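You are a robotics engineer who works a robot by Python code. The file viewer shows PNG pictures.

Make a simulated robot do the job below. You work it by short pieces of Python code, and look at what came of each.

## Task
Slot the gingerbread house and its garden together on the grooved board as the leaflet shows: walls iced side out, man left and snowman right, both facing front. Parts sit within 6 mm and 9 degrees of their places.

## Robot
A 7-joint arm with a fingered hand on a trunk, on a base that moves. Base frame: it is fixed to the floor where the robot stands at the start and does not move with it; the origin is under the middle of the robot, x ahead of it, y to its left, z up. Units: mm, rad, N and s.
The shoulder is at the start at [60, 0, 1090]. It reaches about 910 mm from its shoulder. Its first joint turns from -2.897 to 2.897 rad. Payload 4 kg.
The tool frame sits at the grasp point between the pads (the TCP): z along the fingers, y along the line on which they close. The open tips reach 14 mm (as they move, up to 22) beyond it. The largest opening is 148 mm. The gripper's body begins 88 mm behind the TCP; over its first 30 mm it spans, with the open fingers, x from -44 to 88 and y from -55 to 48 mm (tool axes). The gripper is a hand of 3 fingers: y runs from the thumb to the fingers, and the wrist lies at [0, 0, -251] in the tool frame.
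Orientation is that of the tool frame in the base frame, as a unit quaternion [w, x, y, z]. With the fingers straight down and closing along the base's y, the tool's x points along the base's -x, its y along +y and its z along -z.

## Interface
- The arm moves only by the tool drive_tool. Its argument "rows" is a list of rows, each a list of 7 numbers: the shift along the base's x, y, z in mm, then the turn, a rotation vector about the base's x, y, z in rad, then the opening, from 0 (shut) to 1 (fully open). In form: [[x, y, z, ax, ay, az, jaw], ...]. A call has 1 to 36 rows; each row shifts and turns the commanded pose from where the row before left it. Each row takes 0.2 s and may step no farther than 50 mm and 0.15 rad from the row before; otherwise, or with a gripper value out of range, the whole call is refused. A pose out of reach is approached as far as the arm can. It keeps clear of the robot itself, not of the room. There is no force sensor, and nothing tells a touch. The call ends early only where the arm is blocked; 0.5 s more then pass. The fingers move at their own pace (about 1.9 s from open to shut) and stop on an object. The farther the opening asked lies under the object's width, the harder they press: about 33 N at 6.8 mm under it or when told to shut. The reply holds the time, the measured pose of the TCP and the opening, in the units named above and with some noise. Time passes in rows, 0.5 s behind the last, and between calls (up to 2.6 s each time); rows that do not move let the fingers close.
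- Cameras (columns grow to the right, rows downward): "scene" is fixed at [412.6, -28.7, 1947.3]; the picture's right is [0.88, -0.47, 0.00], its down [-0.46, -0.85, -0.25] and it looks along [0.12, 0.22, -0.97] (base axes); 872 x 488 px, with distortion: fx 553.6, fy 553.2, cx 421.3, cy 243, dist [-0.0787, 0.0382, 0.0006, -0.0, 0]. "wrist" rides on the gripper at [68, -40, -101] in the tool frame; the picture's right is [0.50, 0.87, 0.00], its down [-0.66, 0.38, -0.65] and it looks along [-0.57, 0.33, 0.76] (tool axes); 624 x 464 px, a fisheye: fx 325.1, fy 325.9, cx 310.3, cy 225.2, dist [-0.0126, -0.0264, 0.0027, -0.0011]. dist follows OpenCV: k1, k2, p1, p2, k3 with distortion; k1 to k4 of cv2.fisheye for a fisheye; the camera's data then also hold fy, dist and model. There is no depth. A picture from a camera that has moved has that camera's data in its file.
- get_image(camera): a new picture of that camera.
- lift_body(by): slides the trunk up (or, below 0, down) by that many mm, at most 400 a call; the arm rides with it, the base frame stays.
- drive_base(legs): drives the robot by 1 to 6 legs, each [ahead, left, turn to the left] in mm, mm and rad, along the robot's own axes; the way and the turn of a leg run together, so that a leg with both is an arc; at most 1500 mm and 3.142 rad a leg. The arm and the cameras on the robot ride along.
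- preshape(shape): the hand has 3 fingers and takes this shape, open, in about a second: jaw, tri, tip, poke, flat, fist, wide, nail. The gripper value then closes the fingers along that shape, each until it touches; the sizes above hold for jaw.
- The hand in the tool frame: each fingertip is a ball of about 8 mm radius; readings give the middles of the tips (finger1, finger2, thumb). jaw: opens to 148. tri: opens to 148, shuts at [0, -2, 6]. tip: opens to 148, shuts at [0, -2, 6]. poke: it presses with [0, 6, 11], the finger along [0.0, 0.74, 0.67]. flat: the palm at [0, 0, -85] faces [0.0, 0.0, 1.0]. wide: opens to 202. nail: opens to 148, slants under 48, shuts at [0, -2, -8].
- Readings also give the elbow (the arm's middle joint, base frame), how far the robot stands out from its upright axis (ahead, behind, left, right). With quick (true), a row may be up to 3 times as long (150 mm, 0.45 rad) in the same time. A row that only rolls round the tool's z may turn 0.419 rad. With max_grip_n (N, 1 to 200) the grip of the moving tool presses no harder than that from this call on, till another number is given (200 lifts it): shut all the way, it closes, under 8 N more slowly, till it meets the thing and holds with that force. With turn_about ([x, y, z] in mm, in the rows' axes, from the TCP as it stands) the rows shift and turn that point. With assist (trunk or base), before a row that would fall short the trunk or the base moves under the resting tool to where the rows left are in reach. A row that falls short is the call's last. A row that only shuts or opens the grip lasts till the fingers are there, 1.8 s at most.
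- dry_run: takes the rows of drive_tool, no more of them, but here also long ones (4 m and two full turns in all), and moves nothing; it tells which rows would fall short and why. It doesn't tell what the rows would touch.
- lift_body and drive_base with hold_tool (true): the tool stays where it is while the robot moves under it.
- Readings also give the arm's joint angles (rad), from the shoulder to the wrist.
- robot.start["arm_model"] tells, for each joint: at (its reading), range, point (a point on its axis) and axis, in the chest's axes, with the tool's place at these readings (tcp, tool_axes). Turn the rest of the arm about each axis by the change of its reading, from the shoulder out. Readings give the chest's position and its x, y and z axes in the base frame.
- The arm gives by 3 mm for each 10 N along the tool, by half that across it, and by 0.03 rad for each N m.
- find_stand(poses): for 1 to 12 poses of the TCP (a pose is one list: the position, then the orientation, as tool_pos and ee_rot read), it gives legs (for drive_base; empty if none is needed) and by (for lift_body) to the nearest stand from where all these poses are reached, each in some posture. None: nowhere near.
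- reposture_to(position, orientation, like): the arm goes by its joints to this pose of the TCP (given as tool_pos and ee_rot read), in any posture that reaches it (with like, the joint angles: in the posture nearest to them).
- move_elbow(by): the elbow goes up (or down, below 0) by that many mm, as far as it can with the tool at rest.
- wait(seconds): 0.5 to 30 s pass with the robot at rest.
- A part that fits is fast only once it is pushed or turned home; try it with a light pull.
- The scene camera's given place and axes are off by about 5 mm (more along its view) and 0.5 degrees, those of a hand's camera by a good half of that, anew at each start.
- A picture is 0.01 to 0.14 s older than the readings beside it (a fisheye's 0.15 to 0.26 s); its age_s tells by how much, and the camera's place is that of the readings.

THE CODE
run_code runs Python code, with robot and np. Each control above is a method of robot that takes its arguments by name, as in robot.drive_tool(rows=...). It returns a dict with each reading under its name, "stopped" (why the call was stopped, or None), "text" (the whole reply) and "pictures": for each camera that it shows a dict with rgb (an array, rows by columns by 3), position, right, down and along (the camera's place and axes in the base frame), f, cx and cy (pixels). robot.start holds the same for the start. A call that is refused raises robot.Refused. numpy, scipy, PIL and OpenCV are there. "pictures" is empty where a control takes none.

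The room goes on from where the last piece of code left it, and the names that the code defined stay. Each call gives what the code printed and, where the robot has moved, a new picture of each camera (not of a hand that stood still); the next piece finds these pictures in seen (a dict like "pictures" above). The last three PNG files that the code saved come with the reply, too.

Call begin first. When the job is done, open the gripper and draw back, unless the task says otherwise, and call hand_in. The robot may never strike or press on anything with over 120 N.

Request:
begin()

```text
The code runs in /workdir/runs/start0.
clock: 0.0
tool_pos: [371.7, -36.0, 1097.9]
ee_rot: [-0.001, 0.001, 1.0, 0.0]
grip_width: 148.1
shape: jaw
fingertips: [[70.0, 41.0, 6.0], [-70.8, 41.2, 6.7], [0.7, -82.4, 6.0]]
joint angles: [-0.171, -0.115, -0.264, 2.044, -0.031, 1.21, -1.649]
elbow: [58.5, -8.0, 1427.1]
trunk travel left (down, up): [-525.0, 65.0]
robot x, y, heading: [-3.1, -1.6, -0.001]
stands out: [455.0, 285.0, 336.0, 261.0]
chest position: [-0.9, 0.9, 1091.6]
chest axes: [[1.0, 0.0, 0.0], [0.0, 1.0, -0.0001], [0.0, 0.0001, 1.0]]
at 0 s; pictures: scene, wrist
```

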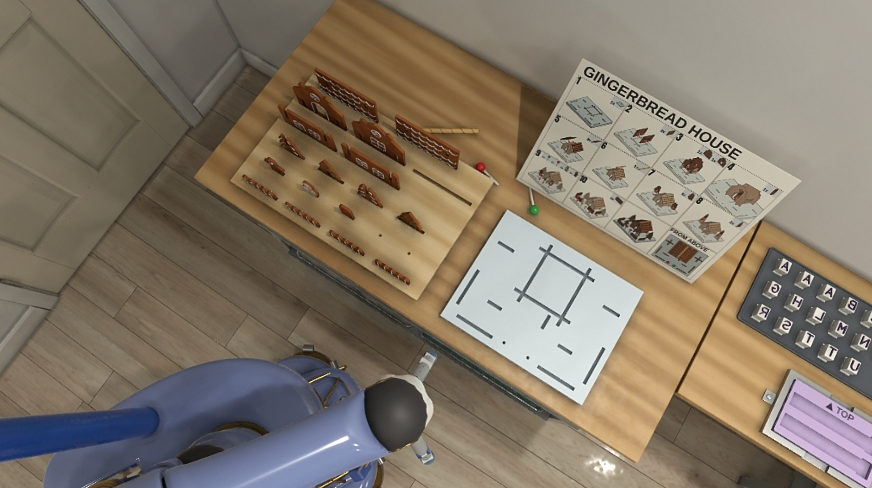

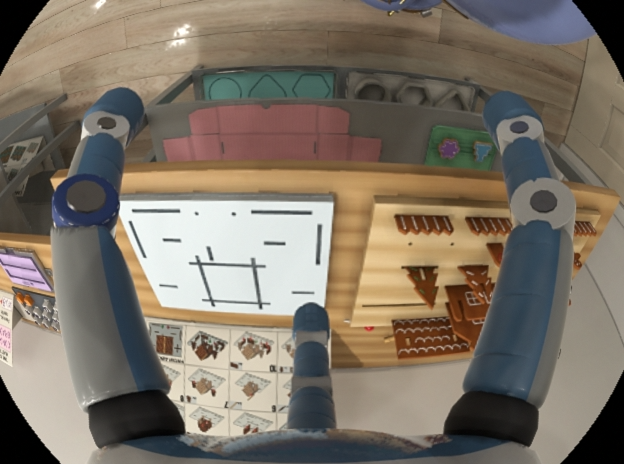

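```python
import cv2, os, time
from PIL import Image
print(os.getcwd())
for k,v in robot.start.items():
    if k!='pictures': print(k, v)
for c,p in robot.start['pictures'].items():
    print(c,{k:(v if k!='rgb' else v.shape) for k,v in p.items()})
def crop(img,x0,y0,x1,y1,s,name):
    a=cv2.resize(img[y0:y1,x0:x1],None,fx=s,fy=s,interpolation=cv2.INTER_CUBIC)
    Image.fromarray(a).save(name)
sc=robot.start['pictures']['scene']['rgb']
crop(sc,505,50,810,290,4,'a.png')
crop(sc,220,55,510,310,4,'b.png')
```

```text
/workdir/runs/start0
stopped None
text clock: 0.0
tool_pos: [371.7, -36.0, 1097.9]
ee_rot: [-0.001, 0.001, 1.0, 0.0]
grip_width: 148.1
shape: jaw
fingertips: [[70.0, 41.0, 6.0], [-70.8, 41.2, 6.7], [0.7, -82.4, 6.0]]
joint angles: [-0.171, -0.115, -0.264, 2.044, -0.031, 1.21, -1.649]
elbow: [58.5, -8.0, 1427.1]
trunk travel left (down, up): [-525.0, 65.0]
robot x, y, heading: [-3.1, -1.6, -0.001]
stands out: [455.0, 285.0, 336.0, 261.0]
chest position: [-0.9, 0.9, 1091.6]
chest axes: [[1.0, 0.0, 0.0], [0.0, 1.0, -0.0001], [0.0, 0.0001, 1.0]]
clock 0.0
tool_pos [371.7, -36.0, 1097.9]
ee_rot [-0.001, 0.001, 1.0, 0.0]
grip_width 148.1
shape jaw
fingertips [[70.0, 41.0, 6.0], [-70.8, 41.2, 6.7], [0.7, -82.4, 6.0]]
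joint angles [-0.171, -0.115, -0.264, 2.044, -0.031, 1.21, -1.649]
elbow [58.5, -8.0, 1427.1]
trunk travel left (down, up) [-525.0, 65.0]
robot x, y, heading [-3.1, -1.6, -0.001]
stands out [455.0, 285.0, 336.0, 261.0]
chest position [-0.9, 0.9, 1091.6]
chest axes [[1.0, 0.0, 0.0], [0.0, 1.0, -0.0001], [0.0, 0.0001, 1.0]]
arm_model {'at': [-0.17174, -0.11589, -0.2632, 2.04343, -0.03211, 1.21039, -1.64916], 'range': [[-2.86234, 2.86234], [-1.46608, 2.05949], [-2.56563, 2.56563], [0.03491, 2.56563], [-2.86234, 2.86234], [-2.00713, 2.00713], [-3.00197, 3.00197]], 'point': [[60.0, -0.1, -161.7], [60.0, -0.1, 0.2], [48.5, -2.1, 100.5], [57.8, -10.1, 338.6], [167.1, -19.9, 336.3], [372.2, -36.0, 258.7], [372.2, -36.0, 188.7]], 'axis': [[0.0, 0.0001, -1.0], [-0.171, 0.9853, 0.0001], [-0.1139, -0.0198, 0.9933], [0.0895, 0.9955, 0.0301], [0.9328, -0.0732, -0.3528], [0.0783, 0.9969, 0.0], [0.0, 0.0, -1.0]], 'slides': [False, False, False, False, False, False, False], 'tcp': [372.2, -36.0, 8.0], 'tool_axes': [[-1.0, 0.0, 0.0], [0.0, 1.0, 0.0], [0.0, 0.0, -1.0]]}
scene {'position': array([ 412.6,  -28.7, 1947.3]), 'right': array([ 0.8821, -0.471 ,  0.    ]), 'down': array([-0.4558, -0.8536, -0.2521]), 'along': array([ 0.1188,  0.2224, -0.9677]), 'f': 553.6, 'cx': 421.3, 'cy': 243.0, 'fy': 553.2, 'dist': array([-0.0787,  0.0382,  0.0006, -0.    ,  0.    ]), 'model': 'radial', 'age_s': 0.037, 'rgb': (488, 872, 3)}
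wrist {'position': array([ 303.9,  -75.1, 1197.5]), 'right': array([-4.996e-01,  8.662e-01, -6.000e-04]), 'down': array([0.6553, 0.3784, 0.6539]), 'along': array([ 0.5666,  0.3263, -0.7566]), 'f': 325.1, 'cx': 310.3, 'cy': 225.2, 'fy': 325.9, 'dist': array([-0.0126, -0.0264,  0.0027, -0.0011]), 'model': 'fisheye', 'age_s': 0.251, 'rgb': (464, 624, 3)}
at 0 s; pictures: a.png, b.png
```

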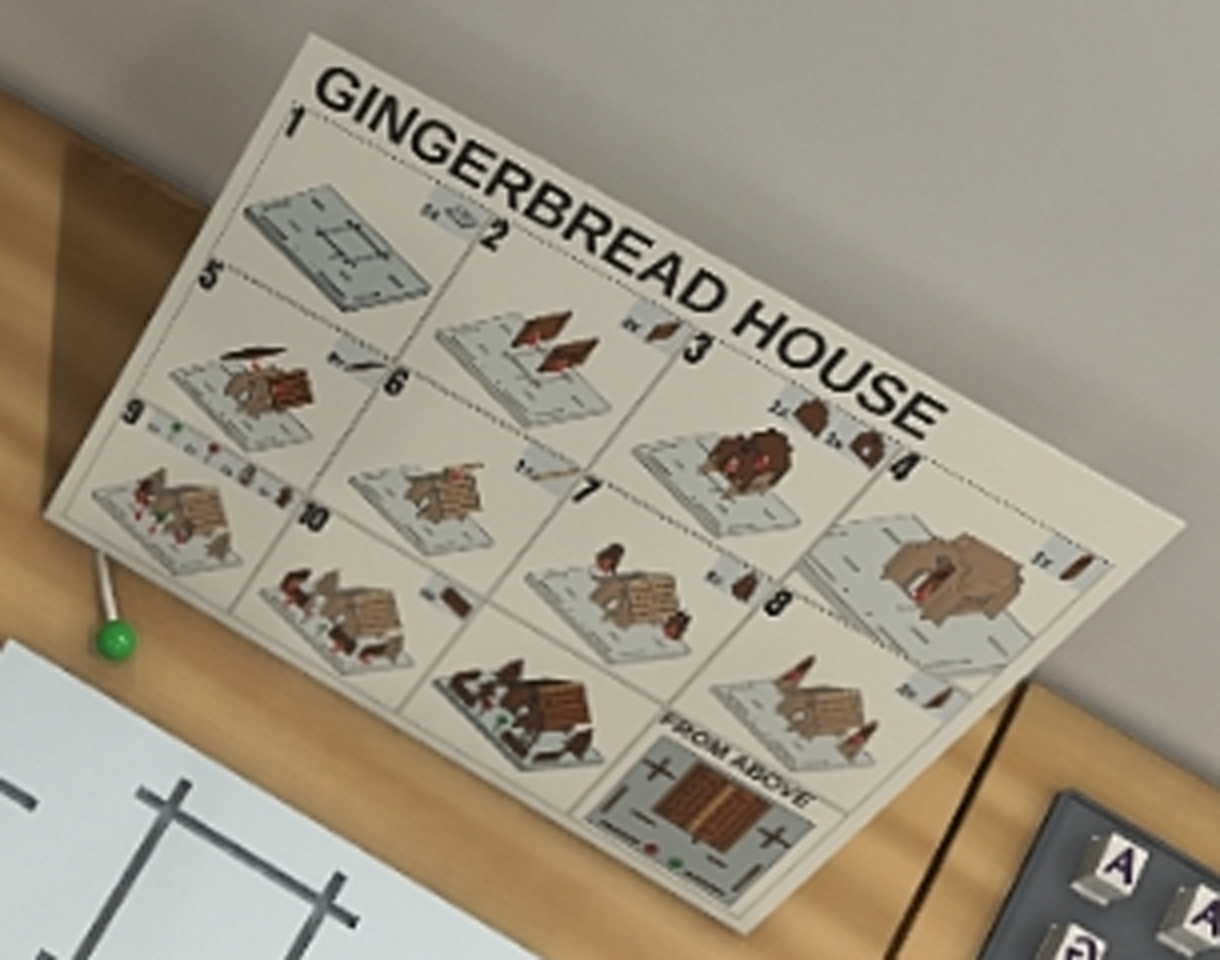

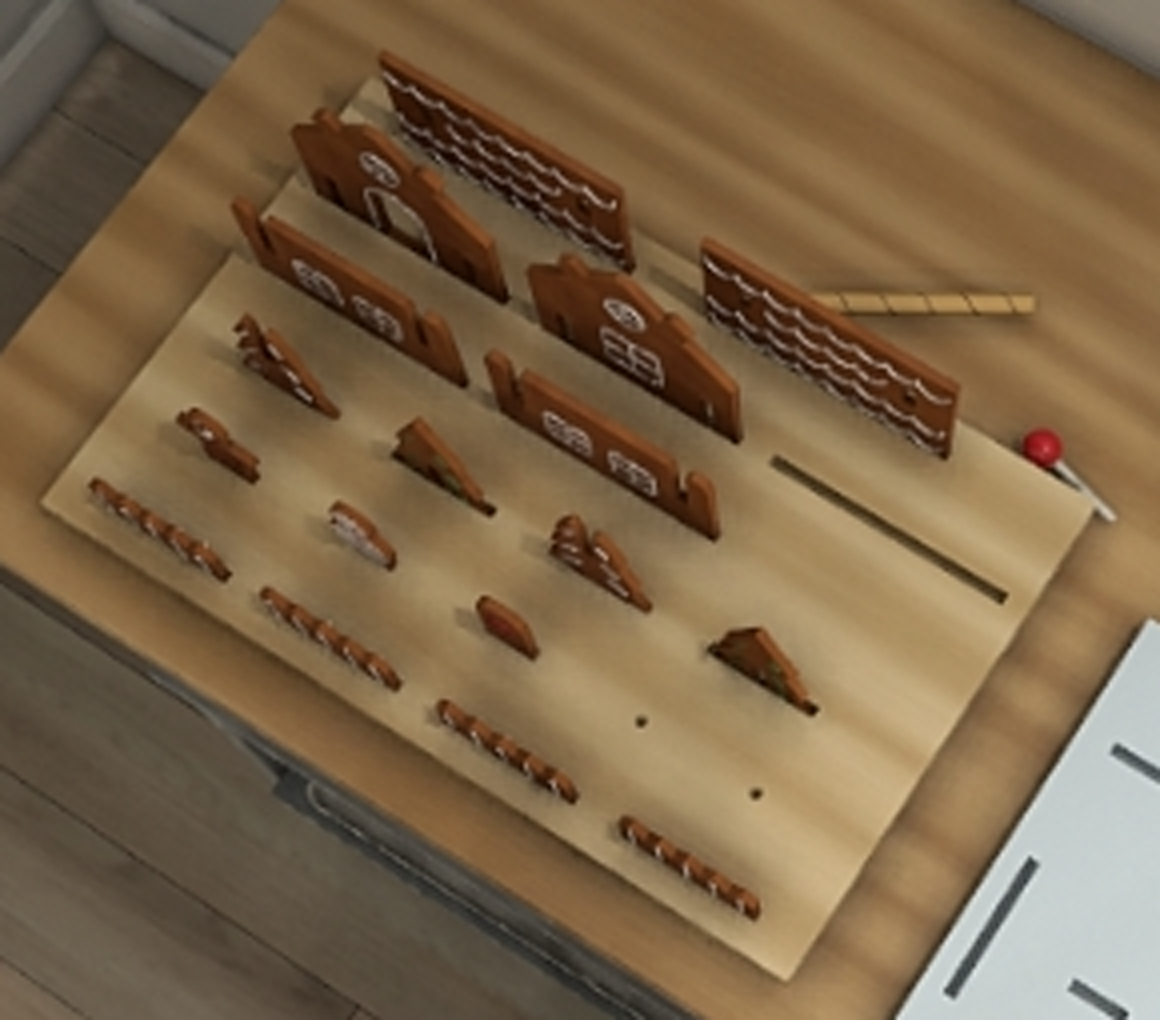

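```python
lib = r'''
import numpy as np, cv2, os, time, pickle
from PIL import Image
from scipy.spatial.transform import Rotation as Rot
from scipy.optimize import least_squares
np.set_printoptions(precision=2, suppress=True, linewidth=160)
def q2R(q): return Rot.from_quat([q[1],q[2],q[3],q[0]]).as_matrix()
def R2q(R):
    q=Rot.from_matrix(R).as_quat(); return [float(q[3]),float(q[0]),float(q[1]),float(q[2])]
def rv(v): return Rot.from_rotvec(v).as_matrix()
def Rx(d): return rv([np.radians(d),0,0])
def Ry(d): return rv([0,np.radians(d),0])
def Rz(d): return rv([0,0,np.radians(d)])
def unit(v): v=np.asarray(v,float); return v/np.linalg.norm(v)
def camR(p):
    M=np.array([p['right'],p['down'],p['along']],float).T
    u,s,vt=np.linalg.svd(M); return u@vt
def proj(p,X):
    X=np.asarray(X,float); sh=X.shape[:-1]; X=X.reshape(-1,3)
    c=(X-p['position'])@camR(p); d=p['dist']
    if p['model']=='fisheye':
        r=np.hypot(c[:,0],c[:,1])+1e-12; th=np.arctan2(r,c[:,2])
        td=th*(1+d[0]*th**2+d[1]*th**4+d[2]*th**6+d[3]*th**8)
        x=c[:,0]/r*td; y=c[:,1]/r*td
    else:
        a=c[:,0]/c[:,2]; b=c[:,1]/c[:,2]; r2=a*a+b*b
        k=1+d[0]*r2+d[1]*r2**2+d[4]*r2**3
        x=a*k+2*d[2]*a*b+d[3]*(r2+2*a*a); y=b*k+d[2]*(r2+2*b*b)+2*d[3]*a*b
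    return np.stack([p['f']*x+p['cx'],p['fy']*y+p['cy']],-1).reshape(sh+(2,))
def rayc(p,uv):
    uv=np.asarray(uv,float).reshape(-1,2); d=p['dist']
    x=(uv[:,0]-p['cx'])/p['f']; y=(uv[:,1]-p['cy'])/p['fy']
    if p['model']=='fisheye':
        td=np.hypot(x,y)+1e-12; th=td.copy()
        for i in range(30): th=td/(1+d[0]*th**2+d[1]*th**4+d[2]*th**6+d[3]*th**8)
        c=np.stack([x/td*np.sin(th),y/td*np.sin(th),np.cos(th)],-1)
    else:
        a=x.copy(); b=y.copy()
        for i in range(20):
            r2=a*a+b*b; k=1+d[0]*r2+d[1]*r2**2+d[4]*r2**3
            a,b=(x-2*d[2]*a*b-d[3]*(r2+2*a*a))/k,(y-d[2]*(r2+2*b*b)-2*d[3]*a*b)/k
        c=np.stack([a,b,np.ones_like(a)],-1); c/=np.linalg.norm(c,axis=1)[:,None]
    return c
def ray(p,uv): return rayc(p,uv)@camR(p).T
def onplane(p,uv,P0,n):
    r=ray(p,uv); n=np.asarray(n,float); t=((np.asarray(P0,float)-p['position'])@n)/(r@n)
    o=p['position']+r*t[:,None]; return o[0] if np.ndim(uv)==1 else o
def onz(p,uv,z): return onplane(p,uv,[0,0,z],[0,0,1])
def tri(obs):
    A=np.zeros((3,3)); b=np.zeros(3)
    for p,uv in obs:
        r=ray(p,uv)[0]; M=np.eye(3)-np.outer(r,r); A+=M; b+=M@p['position']
    X=np.linalg.solve(A,b)
    X=least_squares(lambda X:np.concatenate([proj(p,X)-uv for p,uv in obs]),X).x
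    return X,np.array([np.linalg.norm(proj(p,X)-uv) for p,uv in obs])
def save(a,name): Image.fromarray(np.ascontiguousarray(a)).save(name)
def crop(img,x0,y0,x1,y1,s,name=None,tick=0):
    a=cv2.resize(img[y0:y1,x0:x1],None,fx=s,fy=s,interpolation=cv2.INTER_CUBIC)
    if tick:
        for x in range((x0//tick+1)*tick,x1,tick):
            u=int((x-x0+.5)*s); cv2.line(a,(u,0),(u,8),(0,255,255),1); cv2.putText(a,str(x),(u-12,20),0,.4,(0,255,255),1)
        for y in range((y0//tick+1)*tick,y1,tick):
            v=int((y-y0+.5)*s); cv2.line(a,(0,v),(8,v),(0,255,255),1); cv2.putText(a,str(y),(10,v+4),0,.4,(0,255,255),1)
    if name: save(a,name)
    return a
def rect(p,O,ex,ey,a0,a1,b0,b1,s,name=None,tick=0,gain=1.0):
    # plane picture: columns a along ex (a0..a1), rows b along ey (b0 top .. b1 bottom)
    na=int(abs(a1-a0)*s); nb=int(abs(b1-b0)*s)
    A=a0+np.sign(a1-a0)*np.arange(na)/s; B=b0+np.sign(b1-b0)*np.arange(nb)/s
    X=np.asarray(O,float)+A[None,:,None]*np.asarray(ex,float)+B[:,None,None]*np.asarray(ey,float)
    uv=proj(p,X).astype(np.float32)
    a=cv2.remap(p['rgb'],uv[...,0],uv[...,1],cv2.INTER_CUBIC)
    if gain!=1: a=np.clip(255*(a/255.)**(1/gain),0,255).astype(np.uint8)
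    if tick:
        for x in np.arange(np.ceil(min(a0,a1)/tick)*tick,max(a0,a1),tick):
            u=int(round(abs(x-a0)*s)); cv2.line(a,(u,0),(u,8),(0,255,255),1); cv2.putText(a,'%d'%x,(u-12,20),0,.4,(0,255,255),1)
            for y in np.arange(np.ceil(min(b0,b1)/tick)*tick,max(b0,b1),tick):
                v=int(round(abs(y-b0)*s)); cv2.circle(a,(u,v),1,(0,200,255),-1)
        for y in np.arange(np.ceil(min(b0,b1)/tick)*tick,max(b0,b1),tick):
            v=int(round(abs(y-b0)*s)); cv2.line(a,(0,v),(8,v),(0,255,255),1); cv2.putText(a,'%d'%y,(10,v+4),0,.4,(0,255,255),1)
    if name: save(a,name)
    return a
'''
open('lib.py','w').write(lib); exec(lib)
S0=robot.start['pictures']['scene']; W0=robot.start['pictures']['wrist']
for a,b in [((441,315),(333,196)),((504,342),(234,213)),((528,357),(197,213)),((380,235),(452,243)),((409,253),(410,244)),((416,299),(376,197))]:
    print(tri([(S0,a),(W0,b)]))
```

```text
(array([511.35,  78.14, 840.82]), array([1.5 , 1.01]))
(array([595.13, -29.56, 853.43]), array([0.46, 0.33]))
(array([622.06, -77.24, 853.41]), array([0.32, 0.24]))
(array([478.05, 276.12, 862.08]), array([0.9 , 0.71]))
(array([512.74, 214.79, 863.27]), array([0.81, 0.61]))
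(array([482.07, 129.54, 842.1 ]), array([1.36, 0.93]))
at 0 s; pictures: none, as the robot has not moved
```

```python
for uv in [(516,179),(691,282),(194,177),(640,462),(758,222),(507,209),(644,291),(582,403),(441,315)]:
    print(uv,onz(S0,uv,840))
# leaflet top corners: guess by width
for z in (1000,1050,1100,1150):
    a=onz(S0,(583,58),z);b=onz(S0,(801,181),z);print(z,a,b,np.linalg.norm(a-b))
rect(S0,[0,0,853],[0,1,0],[1,0,0],750,-450,1100,300,1.1,'a.png',tick=100);
```

```text
(516, 179) [793.87 255.27 840.  ]
(691, 282) [1000.59 -109.82  840.  ]
(194, 177) [184.31 587.81 840.  ]
(640, 462) [ 713.37 -352.48  840.  ]
(758, 222) [1206.67  -72.61  840.  ]
(507, 209) [742.55 206.11 840.  ]
(644, 291) [902.69 -78.34 840.  ]
(582, 403) [ 672.63 -205.    840.  ]
(441, 315) [513.1   75.75 840.  ]
1000 [ 987.25  371.46 1000.  ] [1215.76  -40.69 1000.  ] 471.264199629946
1050 [ 956.92  350.34 1050.  ] [1173.37  -40.06 1050.  ] 446.3901259663787
1100 [ 926.59  329.22 1100.  ] [1130.98  -39.43 1100.  ] 421.51605230281143
1150 [ 896.26  308.1  1150.  ] [1088.58  -38.79 1150.  ] 396.6419786392442
at 0 s; pictures: a.png
```

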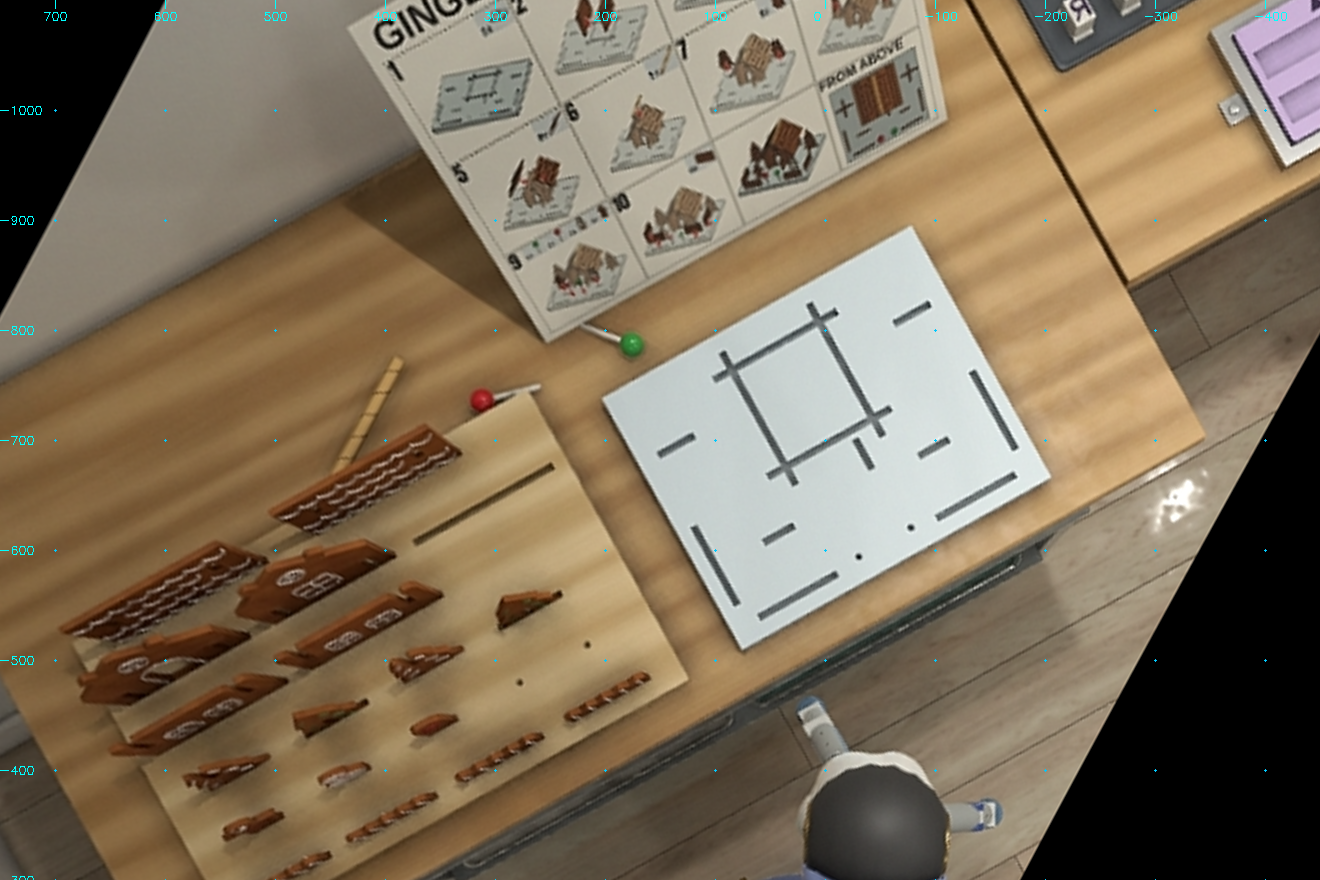

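```python
lib2 = r'''
TH=np.radians(29.6); TO=np.array([706.,0,0])
RT=np.array([[np.sin(TH),-np.cos(TH),0],[np.cos(TH),np.sin(TH),0],[0,0,1]]).T   # table -> base
def b2t(p): return (np.asarray(p,float)-TO)@RT
def t2b(p): return np.asarray(p,float)@RT.T+TO
def picT(p):
    q=dict(p); q['position']=b2t(p['position'])
    for k in ('right','down','along'): q[k]=np.asarray(p[k])@RT
    return q
def poseT(r): return b2t(r['tool_pos']), RT.T@q2R(r['ee_rot'])
'''
open('lib2.py','w').write(lib2); exec(lib2)
S0=picT(robot.start['pictures']['scene']); W0=picT(robot.start['pictures']['wrist'])
t=time.time()
for i in range(6):
    r=robot.get_image(camera='wrist'); print(r.get('tool_pos'),r.get('ee_rot'),r['pictures']['wrist']['position'],r['pictures']['wrist']['along'].tolist(),r.get('robot x, y, heading'), time.time()-t)
print(r['text'])
r=robot.drive_base(legs=[[0,0,float(TH)]]); print(r['text'], time.time()-t)
```

```text
None None [ 303.9  -75.1 1197.5] [0.5666, 0.3263, -0.7566] None 0.7955312728881836
None None [ 303.9  -75.1 1197.5] [0.5666, 0.3263, -0.7566] None 1.4783990383148193
None None [ 303.9  -75.1 1197.5] [0.5666, 0.3263, -0.7566] None 2.1470940113067627
None None [ 303.9  -75.1 1197.5] [0.5666, 0.3263, -0.7566] None 2.7897396087646484
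None None [ 303.9  -75.1 1197.5] [0.5666, 0.3263, -0.7566] None 3.464648485183716
None None [ 303.9  -75.1 1197.5] [0.5666, 0.3263, -0.7566] None 4.139615297317505
taken
clock: 1.8
tool_pos: [341.1, 151.6, 1097.4]
ee_rot: [0.0, -0.255, 0.967, -0.002]
grip_width: 148.1
shape: jaw
fingertips: [[70.0, 41.0, 6.0], [-70.8, 41.2, 6.7], [0.7, -82.4, 6.0]]
joint angles: [-0.173, -0.115, -0.264, 2.044, -0.033, 1.211, -1.648]
elbow: [53.1, 19.0, 1428.0]
trunk travel left (down, up): [-525.0, 65.0]
robot x, y, heading: [-1.2, -0.8, 0.516]
stands out: [455.0, 334.0, 336.0, 315.0]
chest position: [-0.9, 0.8, 1091.6]
chest axes: [[0.8703, 0.4926, 0.0], [-0.4926, 0.8703, 0.0], [0.0, 0.0, 1.0]] 4.685750961303711
at 2 s; pictures: scene, wrist
```

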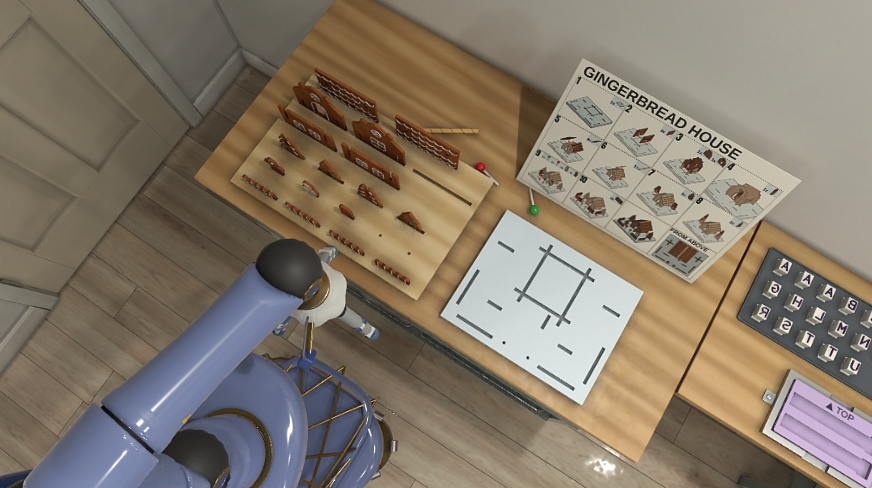

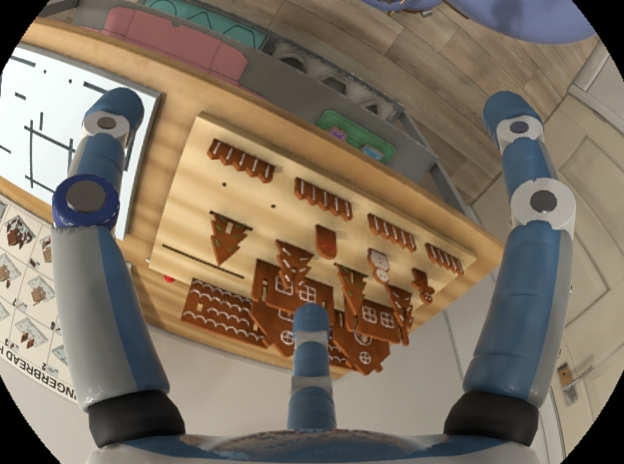

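```python
S1=picT(seen['scene']); W1=picT(seen['wrist'])
print(b2t([0,0,0]))
for uv,z in [((394,447),50),((388,430),150),((375,400),200),((345,372),200),((305,400),700),((305,400),900)]:
    print(uv,z,onz(S1,uv,z))
for uv in [(300,255),(545,412),(420,335)]:
    print(uv,[onz(S1,uv,z) for z in (0,200,400,600)])
print(tri([(W0,(205,72)),(W1,(143,2))]))
print(tri([(W0,(449,147)),(W1,(339,134))]))
print(tri([(W0,(347,72)),(W1,(275,36))]))
for i in range(5):
    r=robot.wait(seconds=0.5); w=robot.get_image(camera='wrist')['pictures']['wrist']
    print(r['tool_pos'],r['ee_rot'],w['position'],w['along'].tolist(),r['clock'])
crop(S1['rgb'],150,220,600,488,2.5,'a.png');
```

```text
[-348.72 -613.86    0.  ]
(394, 447) 50 [ -91.84 -480.31   50.  ]
(388, 430) 150 [-136.58 -436.62  150.  ]
(375, 400) 200 [-217.76 -379.24  200.  ]
(345, 372) 200 [-342.26 -358.87  200.  ]
(305, 400) 700 [-318.9  -430.43  700.  ]
(305, 400) 900 [-287.   -404.59  900.  ]
(300, 255) [array([-738.99, -113.57,   -0.  ]), array([-675.41, -129.57,  200.  ]), array([-611.83, -145.56,  400.  ]), array([-548.26, -161.55,  600.  ])]
(545, 412) [array([ 281.8 , -117.77,    0.  ]), array([ 240.53, -133.33,  200.  ]), array([ 199.27, -148.9 ,  400.  ]), array([ 158.01, -164.46,  600.  ])]
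(420, 335) [array([-217.44, -123.52,    0.  ]), array([-207.43, -138.49,  200.  ]), array([-197.42, -153.46,  400.  ]), array([-187.41, -168.43,  600.  ])]
(array([264.14, -93.72,  50.18]), array([8.86, 8.45]))
(array([-478.81,  -66.66,  522.07]), array([3.75, 3.37]))
(array([-242.69, -156.07,  241.35]), array([0.41, 0.38]))
[341.0, 151.6, 1097.4] [0.0, -0.255, 0.967, -0.001] [ 301.5   84.1 1198.1] [0.3321, 0.5611, -0.7581] 2.3
[341.1, 151.6, 1097.4] [0.0, -0.255, 0.967, -0.001] [ 301.5   84.  1198.1] [0.3322, 0.5611, -0.7581] 2.8
[341.1, 151.6, 1097.4] [0.0, -0.255, 0.967, -0.001] [ 301.5   84.  1198.1] [0.3322, 0.5611, -0.7581] 3.3
[341.1, 151.6, 1097.4] [0.0, -0.255, 0.967, -0.001] [ 301.5   84.  1198.1] [0.3322, 0.5611, -0.7581] 3.8
[341.1, 151.6, 1097.4] [0.0, -0.255, 0.967, -0.001] [ 301.5   84.  1198.1] [0.3322, 0.561, -0.7581] 4.3
at 4 s; pictures: scene, wrist, a.png
```

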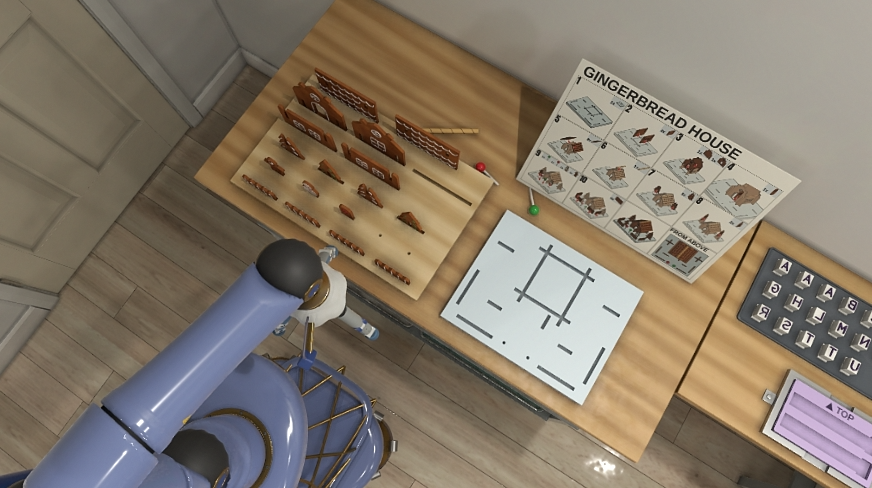

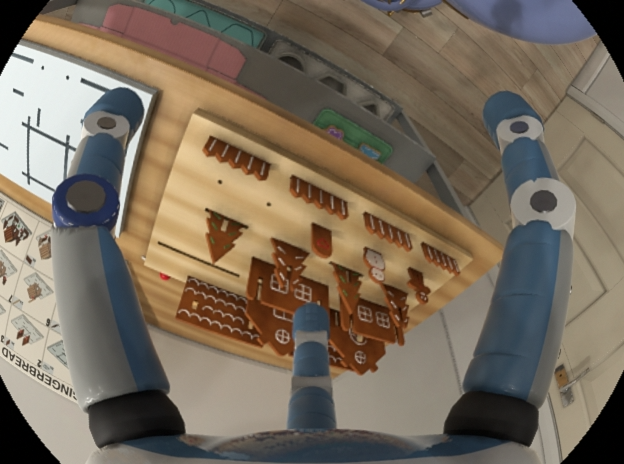

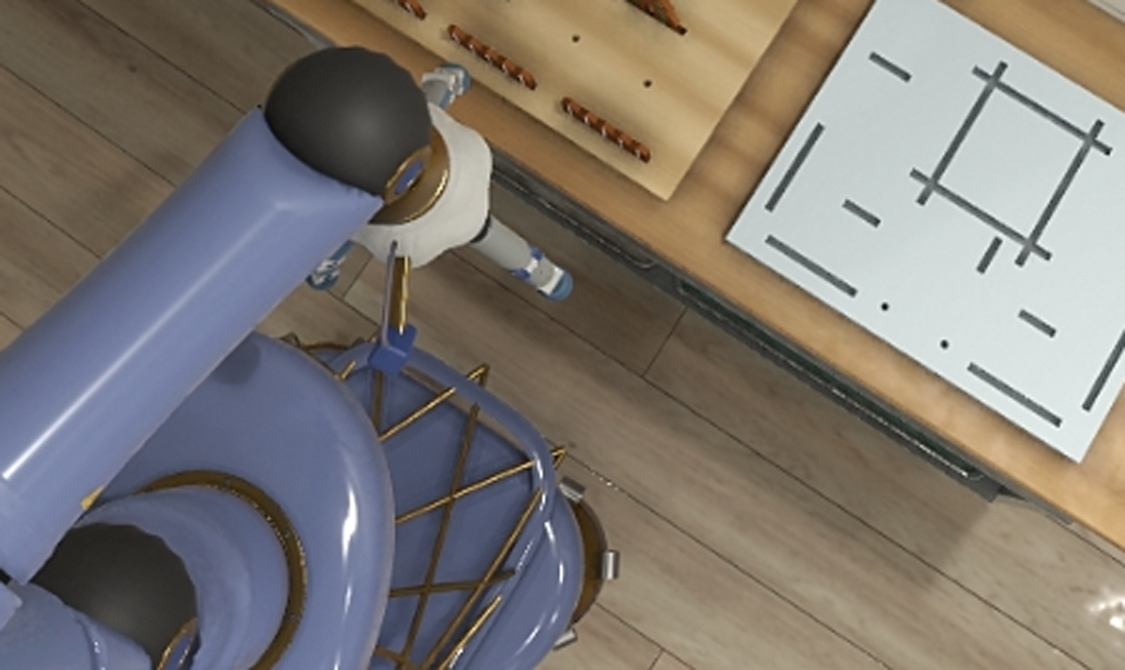

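```python
lib3 = r'''
CP=np.array([68.,-40,-101])
G=globals().setdefault('G',{})   # commanded state, table frame
PICS=globals().setdefault('PICS',{})
def sync(r=None):
    r=r or robot.wait(seconds=0.5)
    G['p'],G['R']=poseT(r); G['r']=r; return r
def Rdown(az):
    # tool z down; az = direction (deg, table frame, from +u) of tool y
    a=np.radians(az); y=np.array([np.cos(a),np.sin(a),0]); z=np.array([0,0,-1.]); return np.array([np.cross(y,z),y,z]).T
def mkrows(p0,R0,p1,R1,jaw,step=40,astep=0.12):
    d=RT@(np.asarray(p1,float)-p0); w=RT@Rot.from_matrix(R1@R0.T).as_rotvec()
    n=max(1,int(np.ceil(max(np.linalg.norm(d)/step,np.linalg.norm(w)/astep)-1e-9)))
    return [[*map(float,d/n),*map(float,w/n),float(jaw)] for i in range(n)]
def st(r=None,tag=''):
    r=r or G['r']; p,R=poseT(r)
    e=np.degrees(Rot.from_matrix(R@G['R'].T).as_rotvec())
    print(tag,'p',p,'err',p-G['p'],'rot',e,'w',r['grip_width'],('STOP '+str(r['stopped'])) if r['stopped'] else '')
def go(p=None,R=None,jaw=None,step=40,astep=0.12,d=None,quiet=False,hold=0,**kw):
    p=G['p'] if p is None else np.asarray(p,float); R=G['R'] if R is None else R
    if d is not None: p=p+np.asarray(d,float)
    if jaw is not None: G['jaw']=jaw
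    rows=mkrows(G['p'],G['R'],p,R,G['jaw'],step,astep)+[[0,0,0,0,0,0,float(G['jaw'])]]*hold
    for i in range(0,len(rows),36):
        r=robot.drive_tool(rows=rows[i:i+36],**kw); G['r']=r
        if r['stopped']:
            print('STOPPED',r['text']); sync(r); raise RuntimeError('stopped: '+str(r['stopped']))
    G['p']=np.array(p,float); G['R']=R.copy()
    if not quiet: st(r)
    return r
def dry(p,R):
    d=RT@(np.asarray(p,float)-G['p']); w=RT@Rot.from_matrix(R@G['R'].T).as_rotvec()
    return robot.dry_run(rows=[[*map(float,d),*map(float,w),G['jaw']]])['text']
def snap(name=None,n=1,wait=0.5):
    r=robot.wait(seconds=wait); G['r']=r
    ps=[robot.get_image(camera='wrist')['pictures']['wrist'] for i in range(n)]
    p=picT(ps[-1]); p['rgb']=np.round(np.mean([q['rgb'].astype(np.float32) for q in ps],0)).astype(np.uint8)
    p['tp'],p['tR']=poseT(r); p['cp']=G['p'].copy(); p['cR']=G['R'].copy(); p['tips']=np.array(r['fingertips']); p['q']=r['joint angles']; p['w']=r['grip_width']
    if name:
        PICS[name]=p; os.makedirs('pics',exist_ok=True); pickle.dump(p,open('pics/'+name+'.pk','wb'))
    return p
def scene(name=None,n=1):
    ps=[robot.get_image(camera='scene')['pictures']['scene'] for i in range(n)]
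    p=picT(ps[-1]); p['rgb']=np.round(np.mean([q['rgb'].astype(np.float32) for q in ps],0)).astype(np.uint8)
    if name: PICS[name]=p; os.makedirs('pics',exist_ok=True); pickle.dump(p,open('pics/'+name+'.pk','wb'))
    return p
def basepos(r=None):
    r=r or G['r']; x,y,h=r['robot x, y, heading']; return b2t([x,y,0])[:2], np.degrees(h-TH)
CA=unit([-0.5666,0.3263,0.7566])
def lookpose(target,dist,R):
    # tool position so that the camera looks at target from dist
    return np.asarray(target,float)-dist*(R@CA)-R@CP
'''
open('lib3.py','w').write(lib3); exec(lib3)
PICS['S0']=S0;PICS['W0']=W0
scene('S1',4)
r=robot.lift_body(by=40); print(r['tool_pos'])
r=robot.drive_base(legs=[[0,-270,0],[100,0,0]]); print(r['text'])
sync(); G['jaw']=1.0; st(); print(basepos())
```

```text
[342.1, 152.6, 1137.1]
clock: 8.6
tool_pos: [559.3, -31.9, 1137.3]
ee_rot: [0.002, -0.256, 0.967, 0.001]
grip_width: 148.1
shape: jaw
fingertips: [[70.0, 41.0, 6.0], [-70.8, 41.2, 6.7], [0.7, -82.4, 6.0]]
joint angles: [-0.175, -0.117, -0.265, 2.04, -0.033, 1.215, -1.648]
elbow: [272.2, -163.6, 1465.8]
trunk travel left (down, up): [-564.0, 26.0]
robot x, y, heading: [219.6, -182.4, 0.52]
stands out: [454.0, 348.0, 336.0, 322.0]
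chest position: [218.4, -184.0, 1128.4]
chest axes: [[0.8695, 0.4939, 0.0011], [-0.4939, 0.8695, 0.0], [-0.0009, -0.0005, 1.0]]
 p [ -44.59 -142.47 1136.  ] err [0. 0. 0.] rot [0. 0. 0.] w 148.1 
(array([ -81.61, -512.93]), np.float64(0.19380534680280537))
at 9 s; pictures: scene, wrist
```

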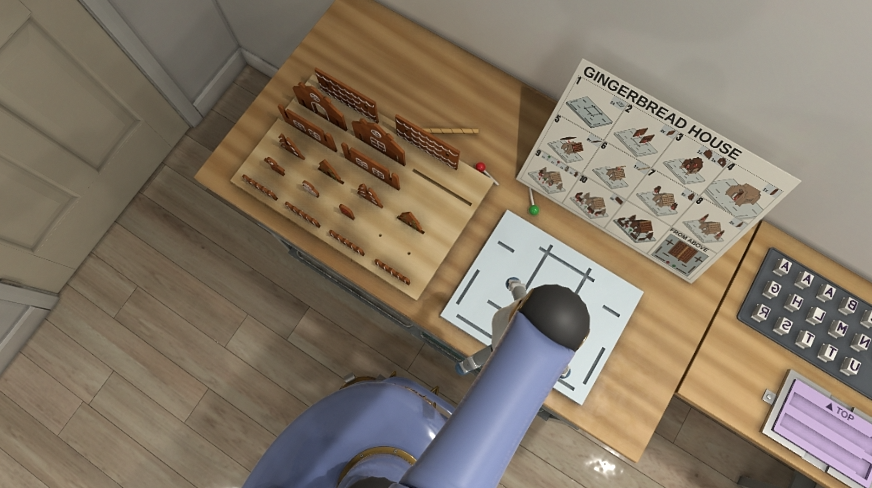

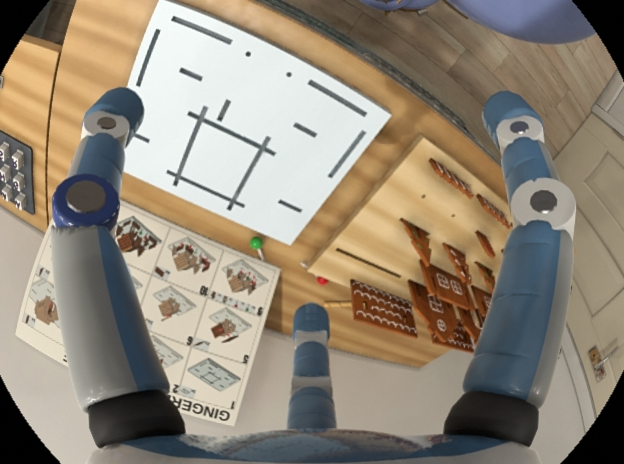

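```python
snap('w1')
R=Rx(15)@Rdown(150)
LN=unit([0,-260,152]); L0=np.array([0,202,840.]); LU=unit([0,152,260])
tips=np.array([[71,41,6],[-71,41,6],[0,-82,6.]])
p=lookpose([32,278,970],300,R); print(p,[(p+R@t-L0)@LN for t in tips]); print(dry(p,R))
go(p,R); w=snap('leaf0',3)
rect(w,L0,[1,0,0],LU,-200,260,320,-20,2.5,'a.png',tick=50);
```

```text
[  31.14  132.12 1061.34] [np.float64(196.59584543087115), np.float64(110.11256331867895), np.float64(196.60442256892165)]
every row is in reach
fingertips at the last pose, as now bent (base frame): [[768.0, 81.0, 1047.0], [906.0, 78.0, 1078.0], [838.0, -42.0, 1047.0]]
 p [  30.89  130.7  1063.9 ] err [-0.26 -1.42  2.56] rot [-0.28  0.01  0.29] w 148.1
at 12 s; pictures: scene, wrist, a.png
```

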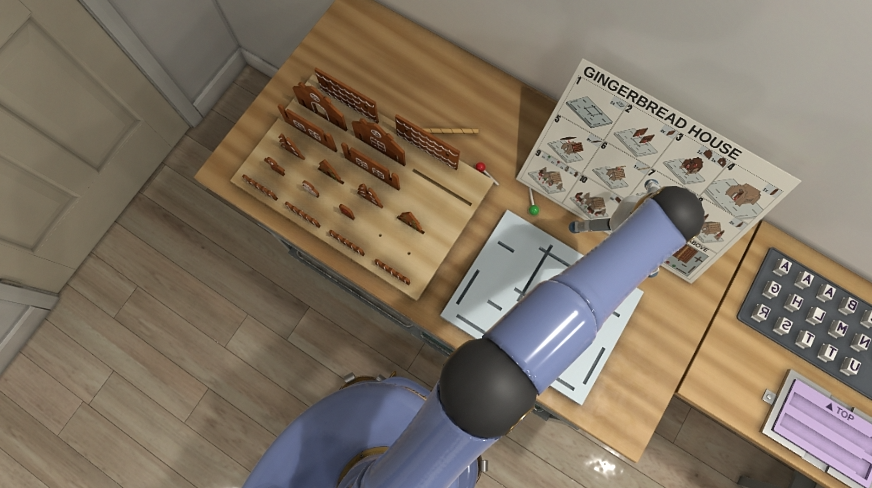

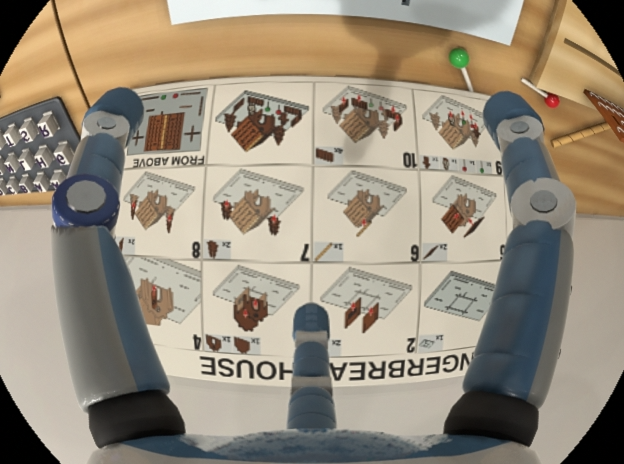

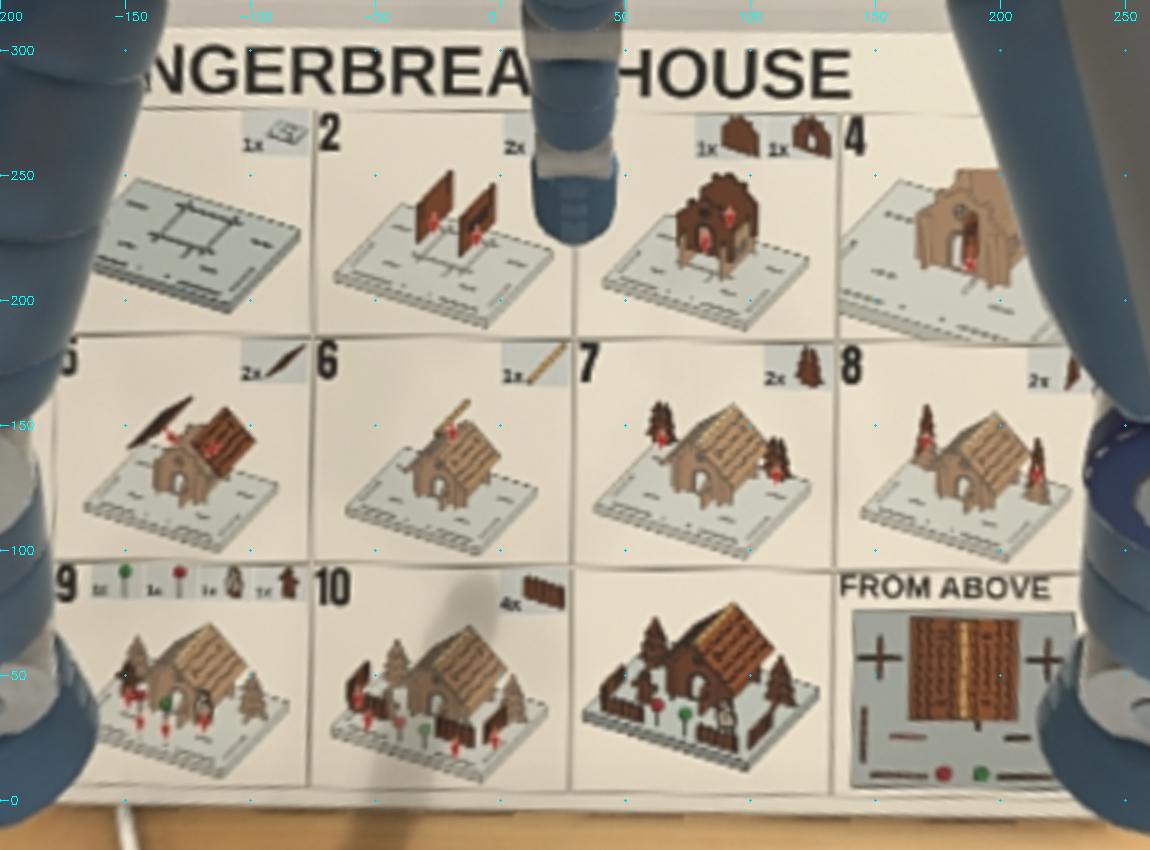

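```python
ims=[]
for i,(u,s) in enumerate([(-70,200),(130,200),(130,50),(-70,50)]):
    p=lookpose(L0+[u,0,0]+s*LU,225,R); print(p,[round((p+R@t-L0)@LN) for t in tips],[round((p+R@t)[2]) for t in tips])
    go(p,R); w=snap('leaf%d'%(i+1),4)
a=rect(PICS['leaf1'],L0,[1,0,0],LU,-180,35,280,90,3.4); b=rect(PICS['leaf2'],L0,[1,0,0],LU,25,240,280,90,3.4)
save(np.hstack([a,b]),'a.png')
rect(PICS['leaf3'],L0,[1,0,0],LU,25,240,100,-5,6.5,'b.png');
rect(PICS['leaf4'],L0,[1,0,0],LU,-180,35,185,-5,5.5,'c.png');
```

```text
[ -70.8   219.12 1061.88] [122, 35, 122] [1045, 1077, 1045]
 p [ -70.75  219.83 1063.9 ] err [0.05 0.72 2.02] rot [-0.01 -0.02  0.4 ] w 148.1 
[ 129.2   219.12 1061.88] [122, 35, 122] [1045, 1077, 1045]
 p [ 119.17  217.87 1064.6 ] err [-10.03  -1.24   2.72] rot [-0.01  0.04 -0.06] w 148.1 
[129.2  143.41 932.39] [122, 35, 122] [916, 948, 916]
 p [119.04 141.92 933.8 ] err [-10.16  -1.49   1.41] rot [ 0.09 -0.01 -0.18] w 148.1 
[-70.8  143.41 932.39] [122, 35, 122] [916, 948, 916]
 p [-81.57 142.48 932.1 ] err [-10.76  -0.93  -0.29] rot [-0.24 -0.07 -0.3 ] w 148.1
at 20 s; pictures: scene, wrist, a.png, b.png, c.png
```

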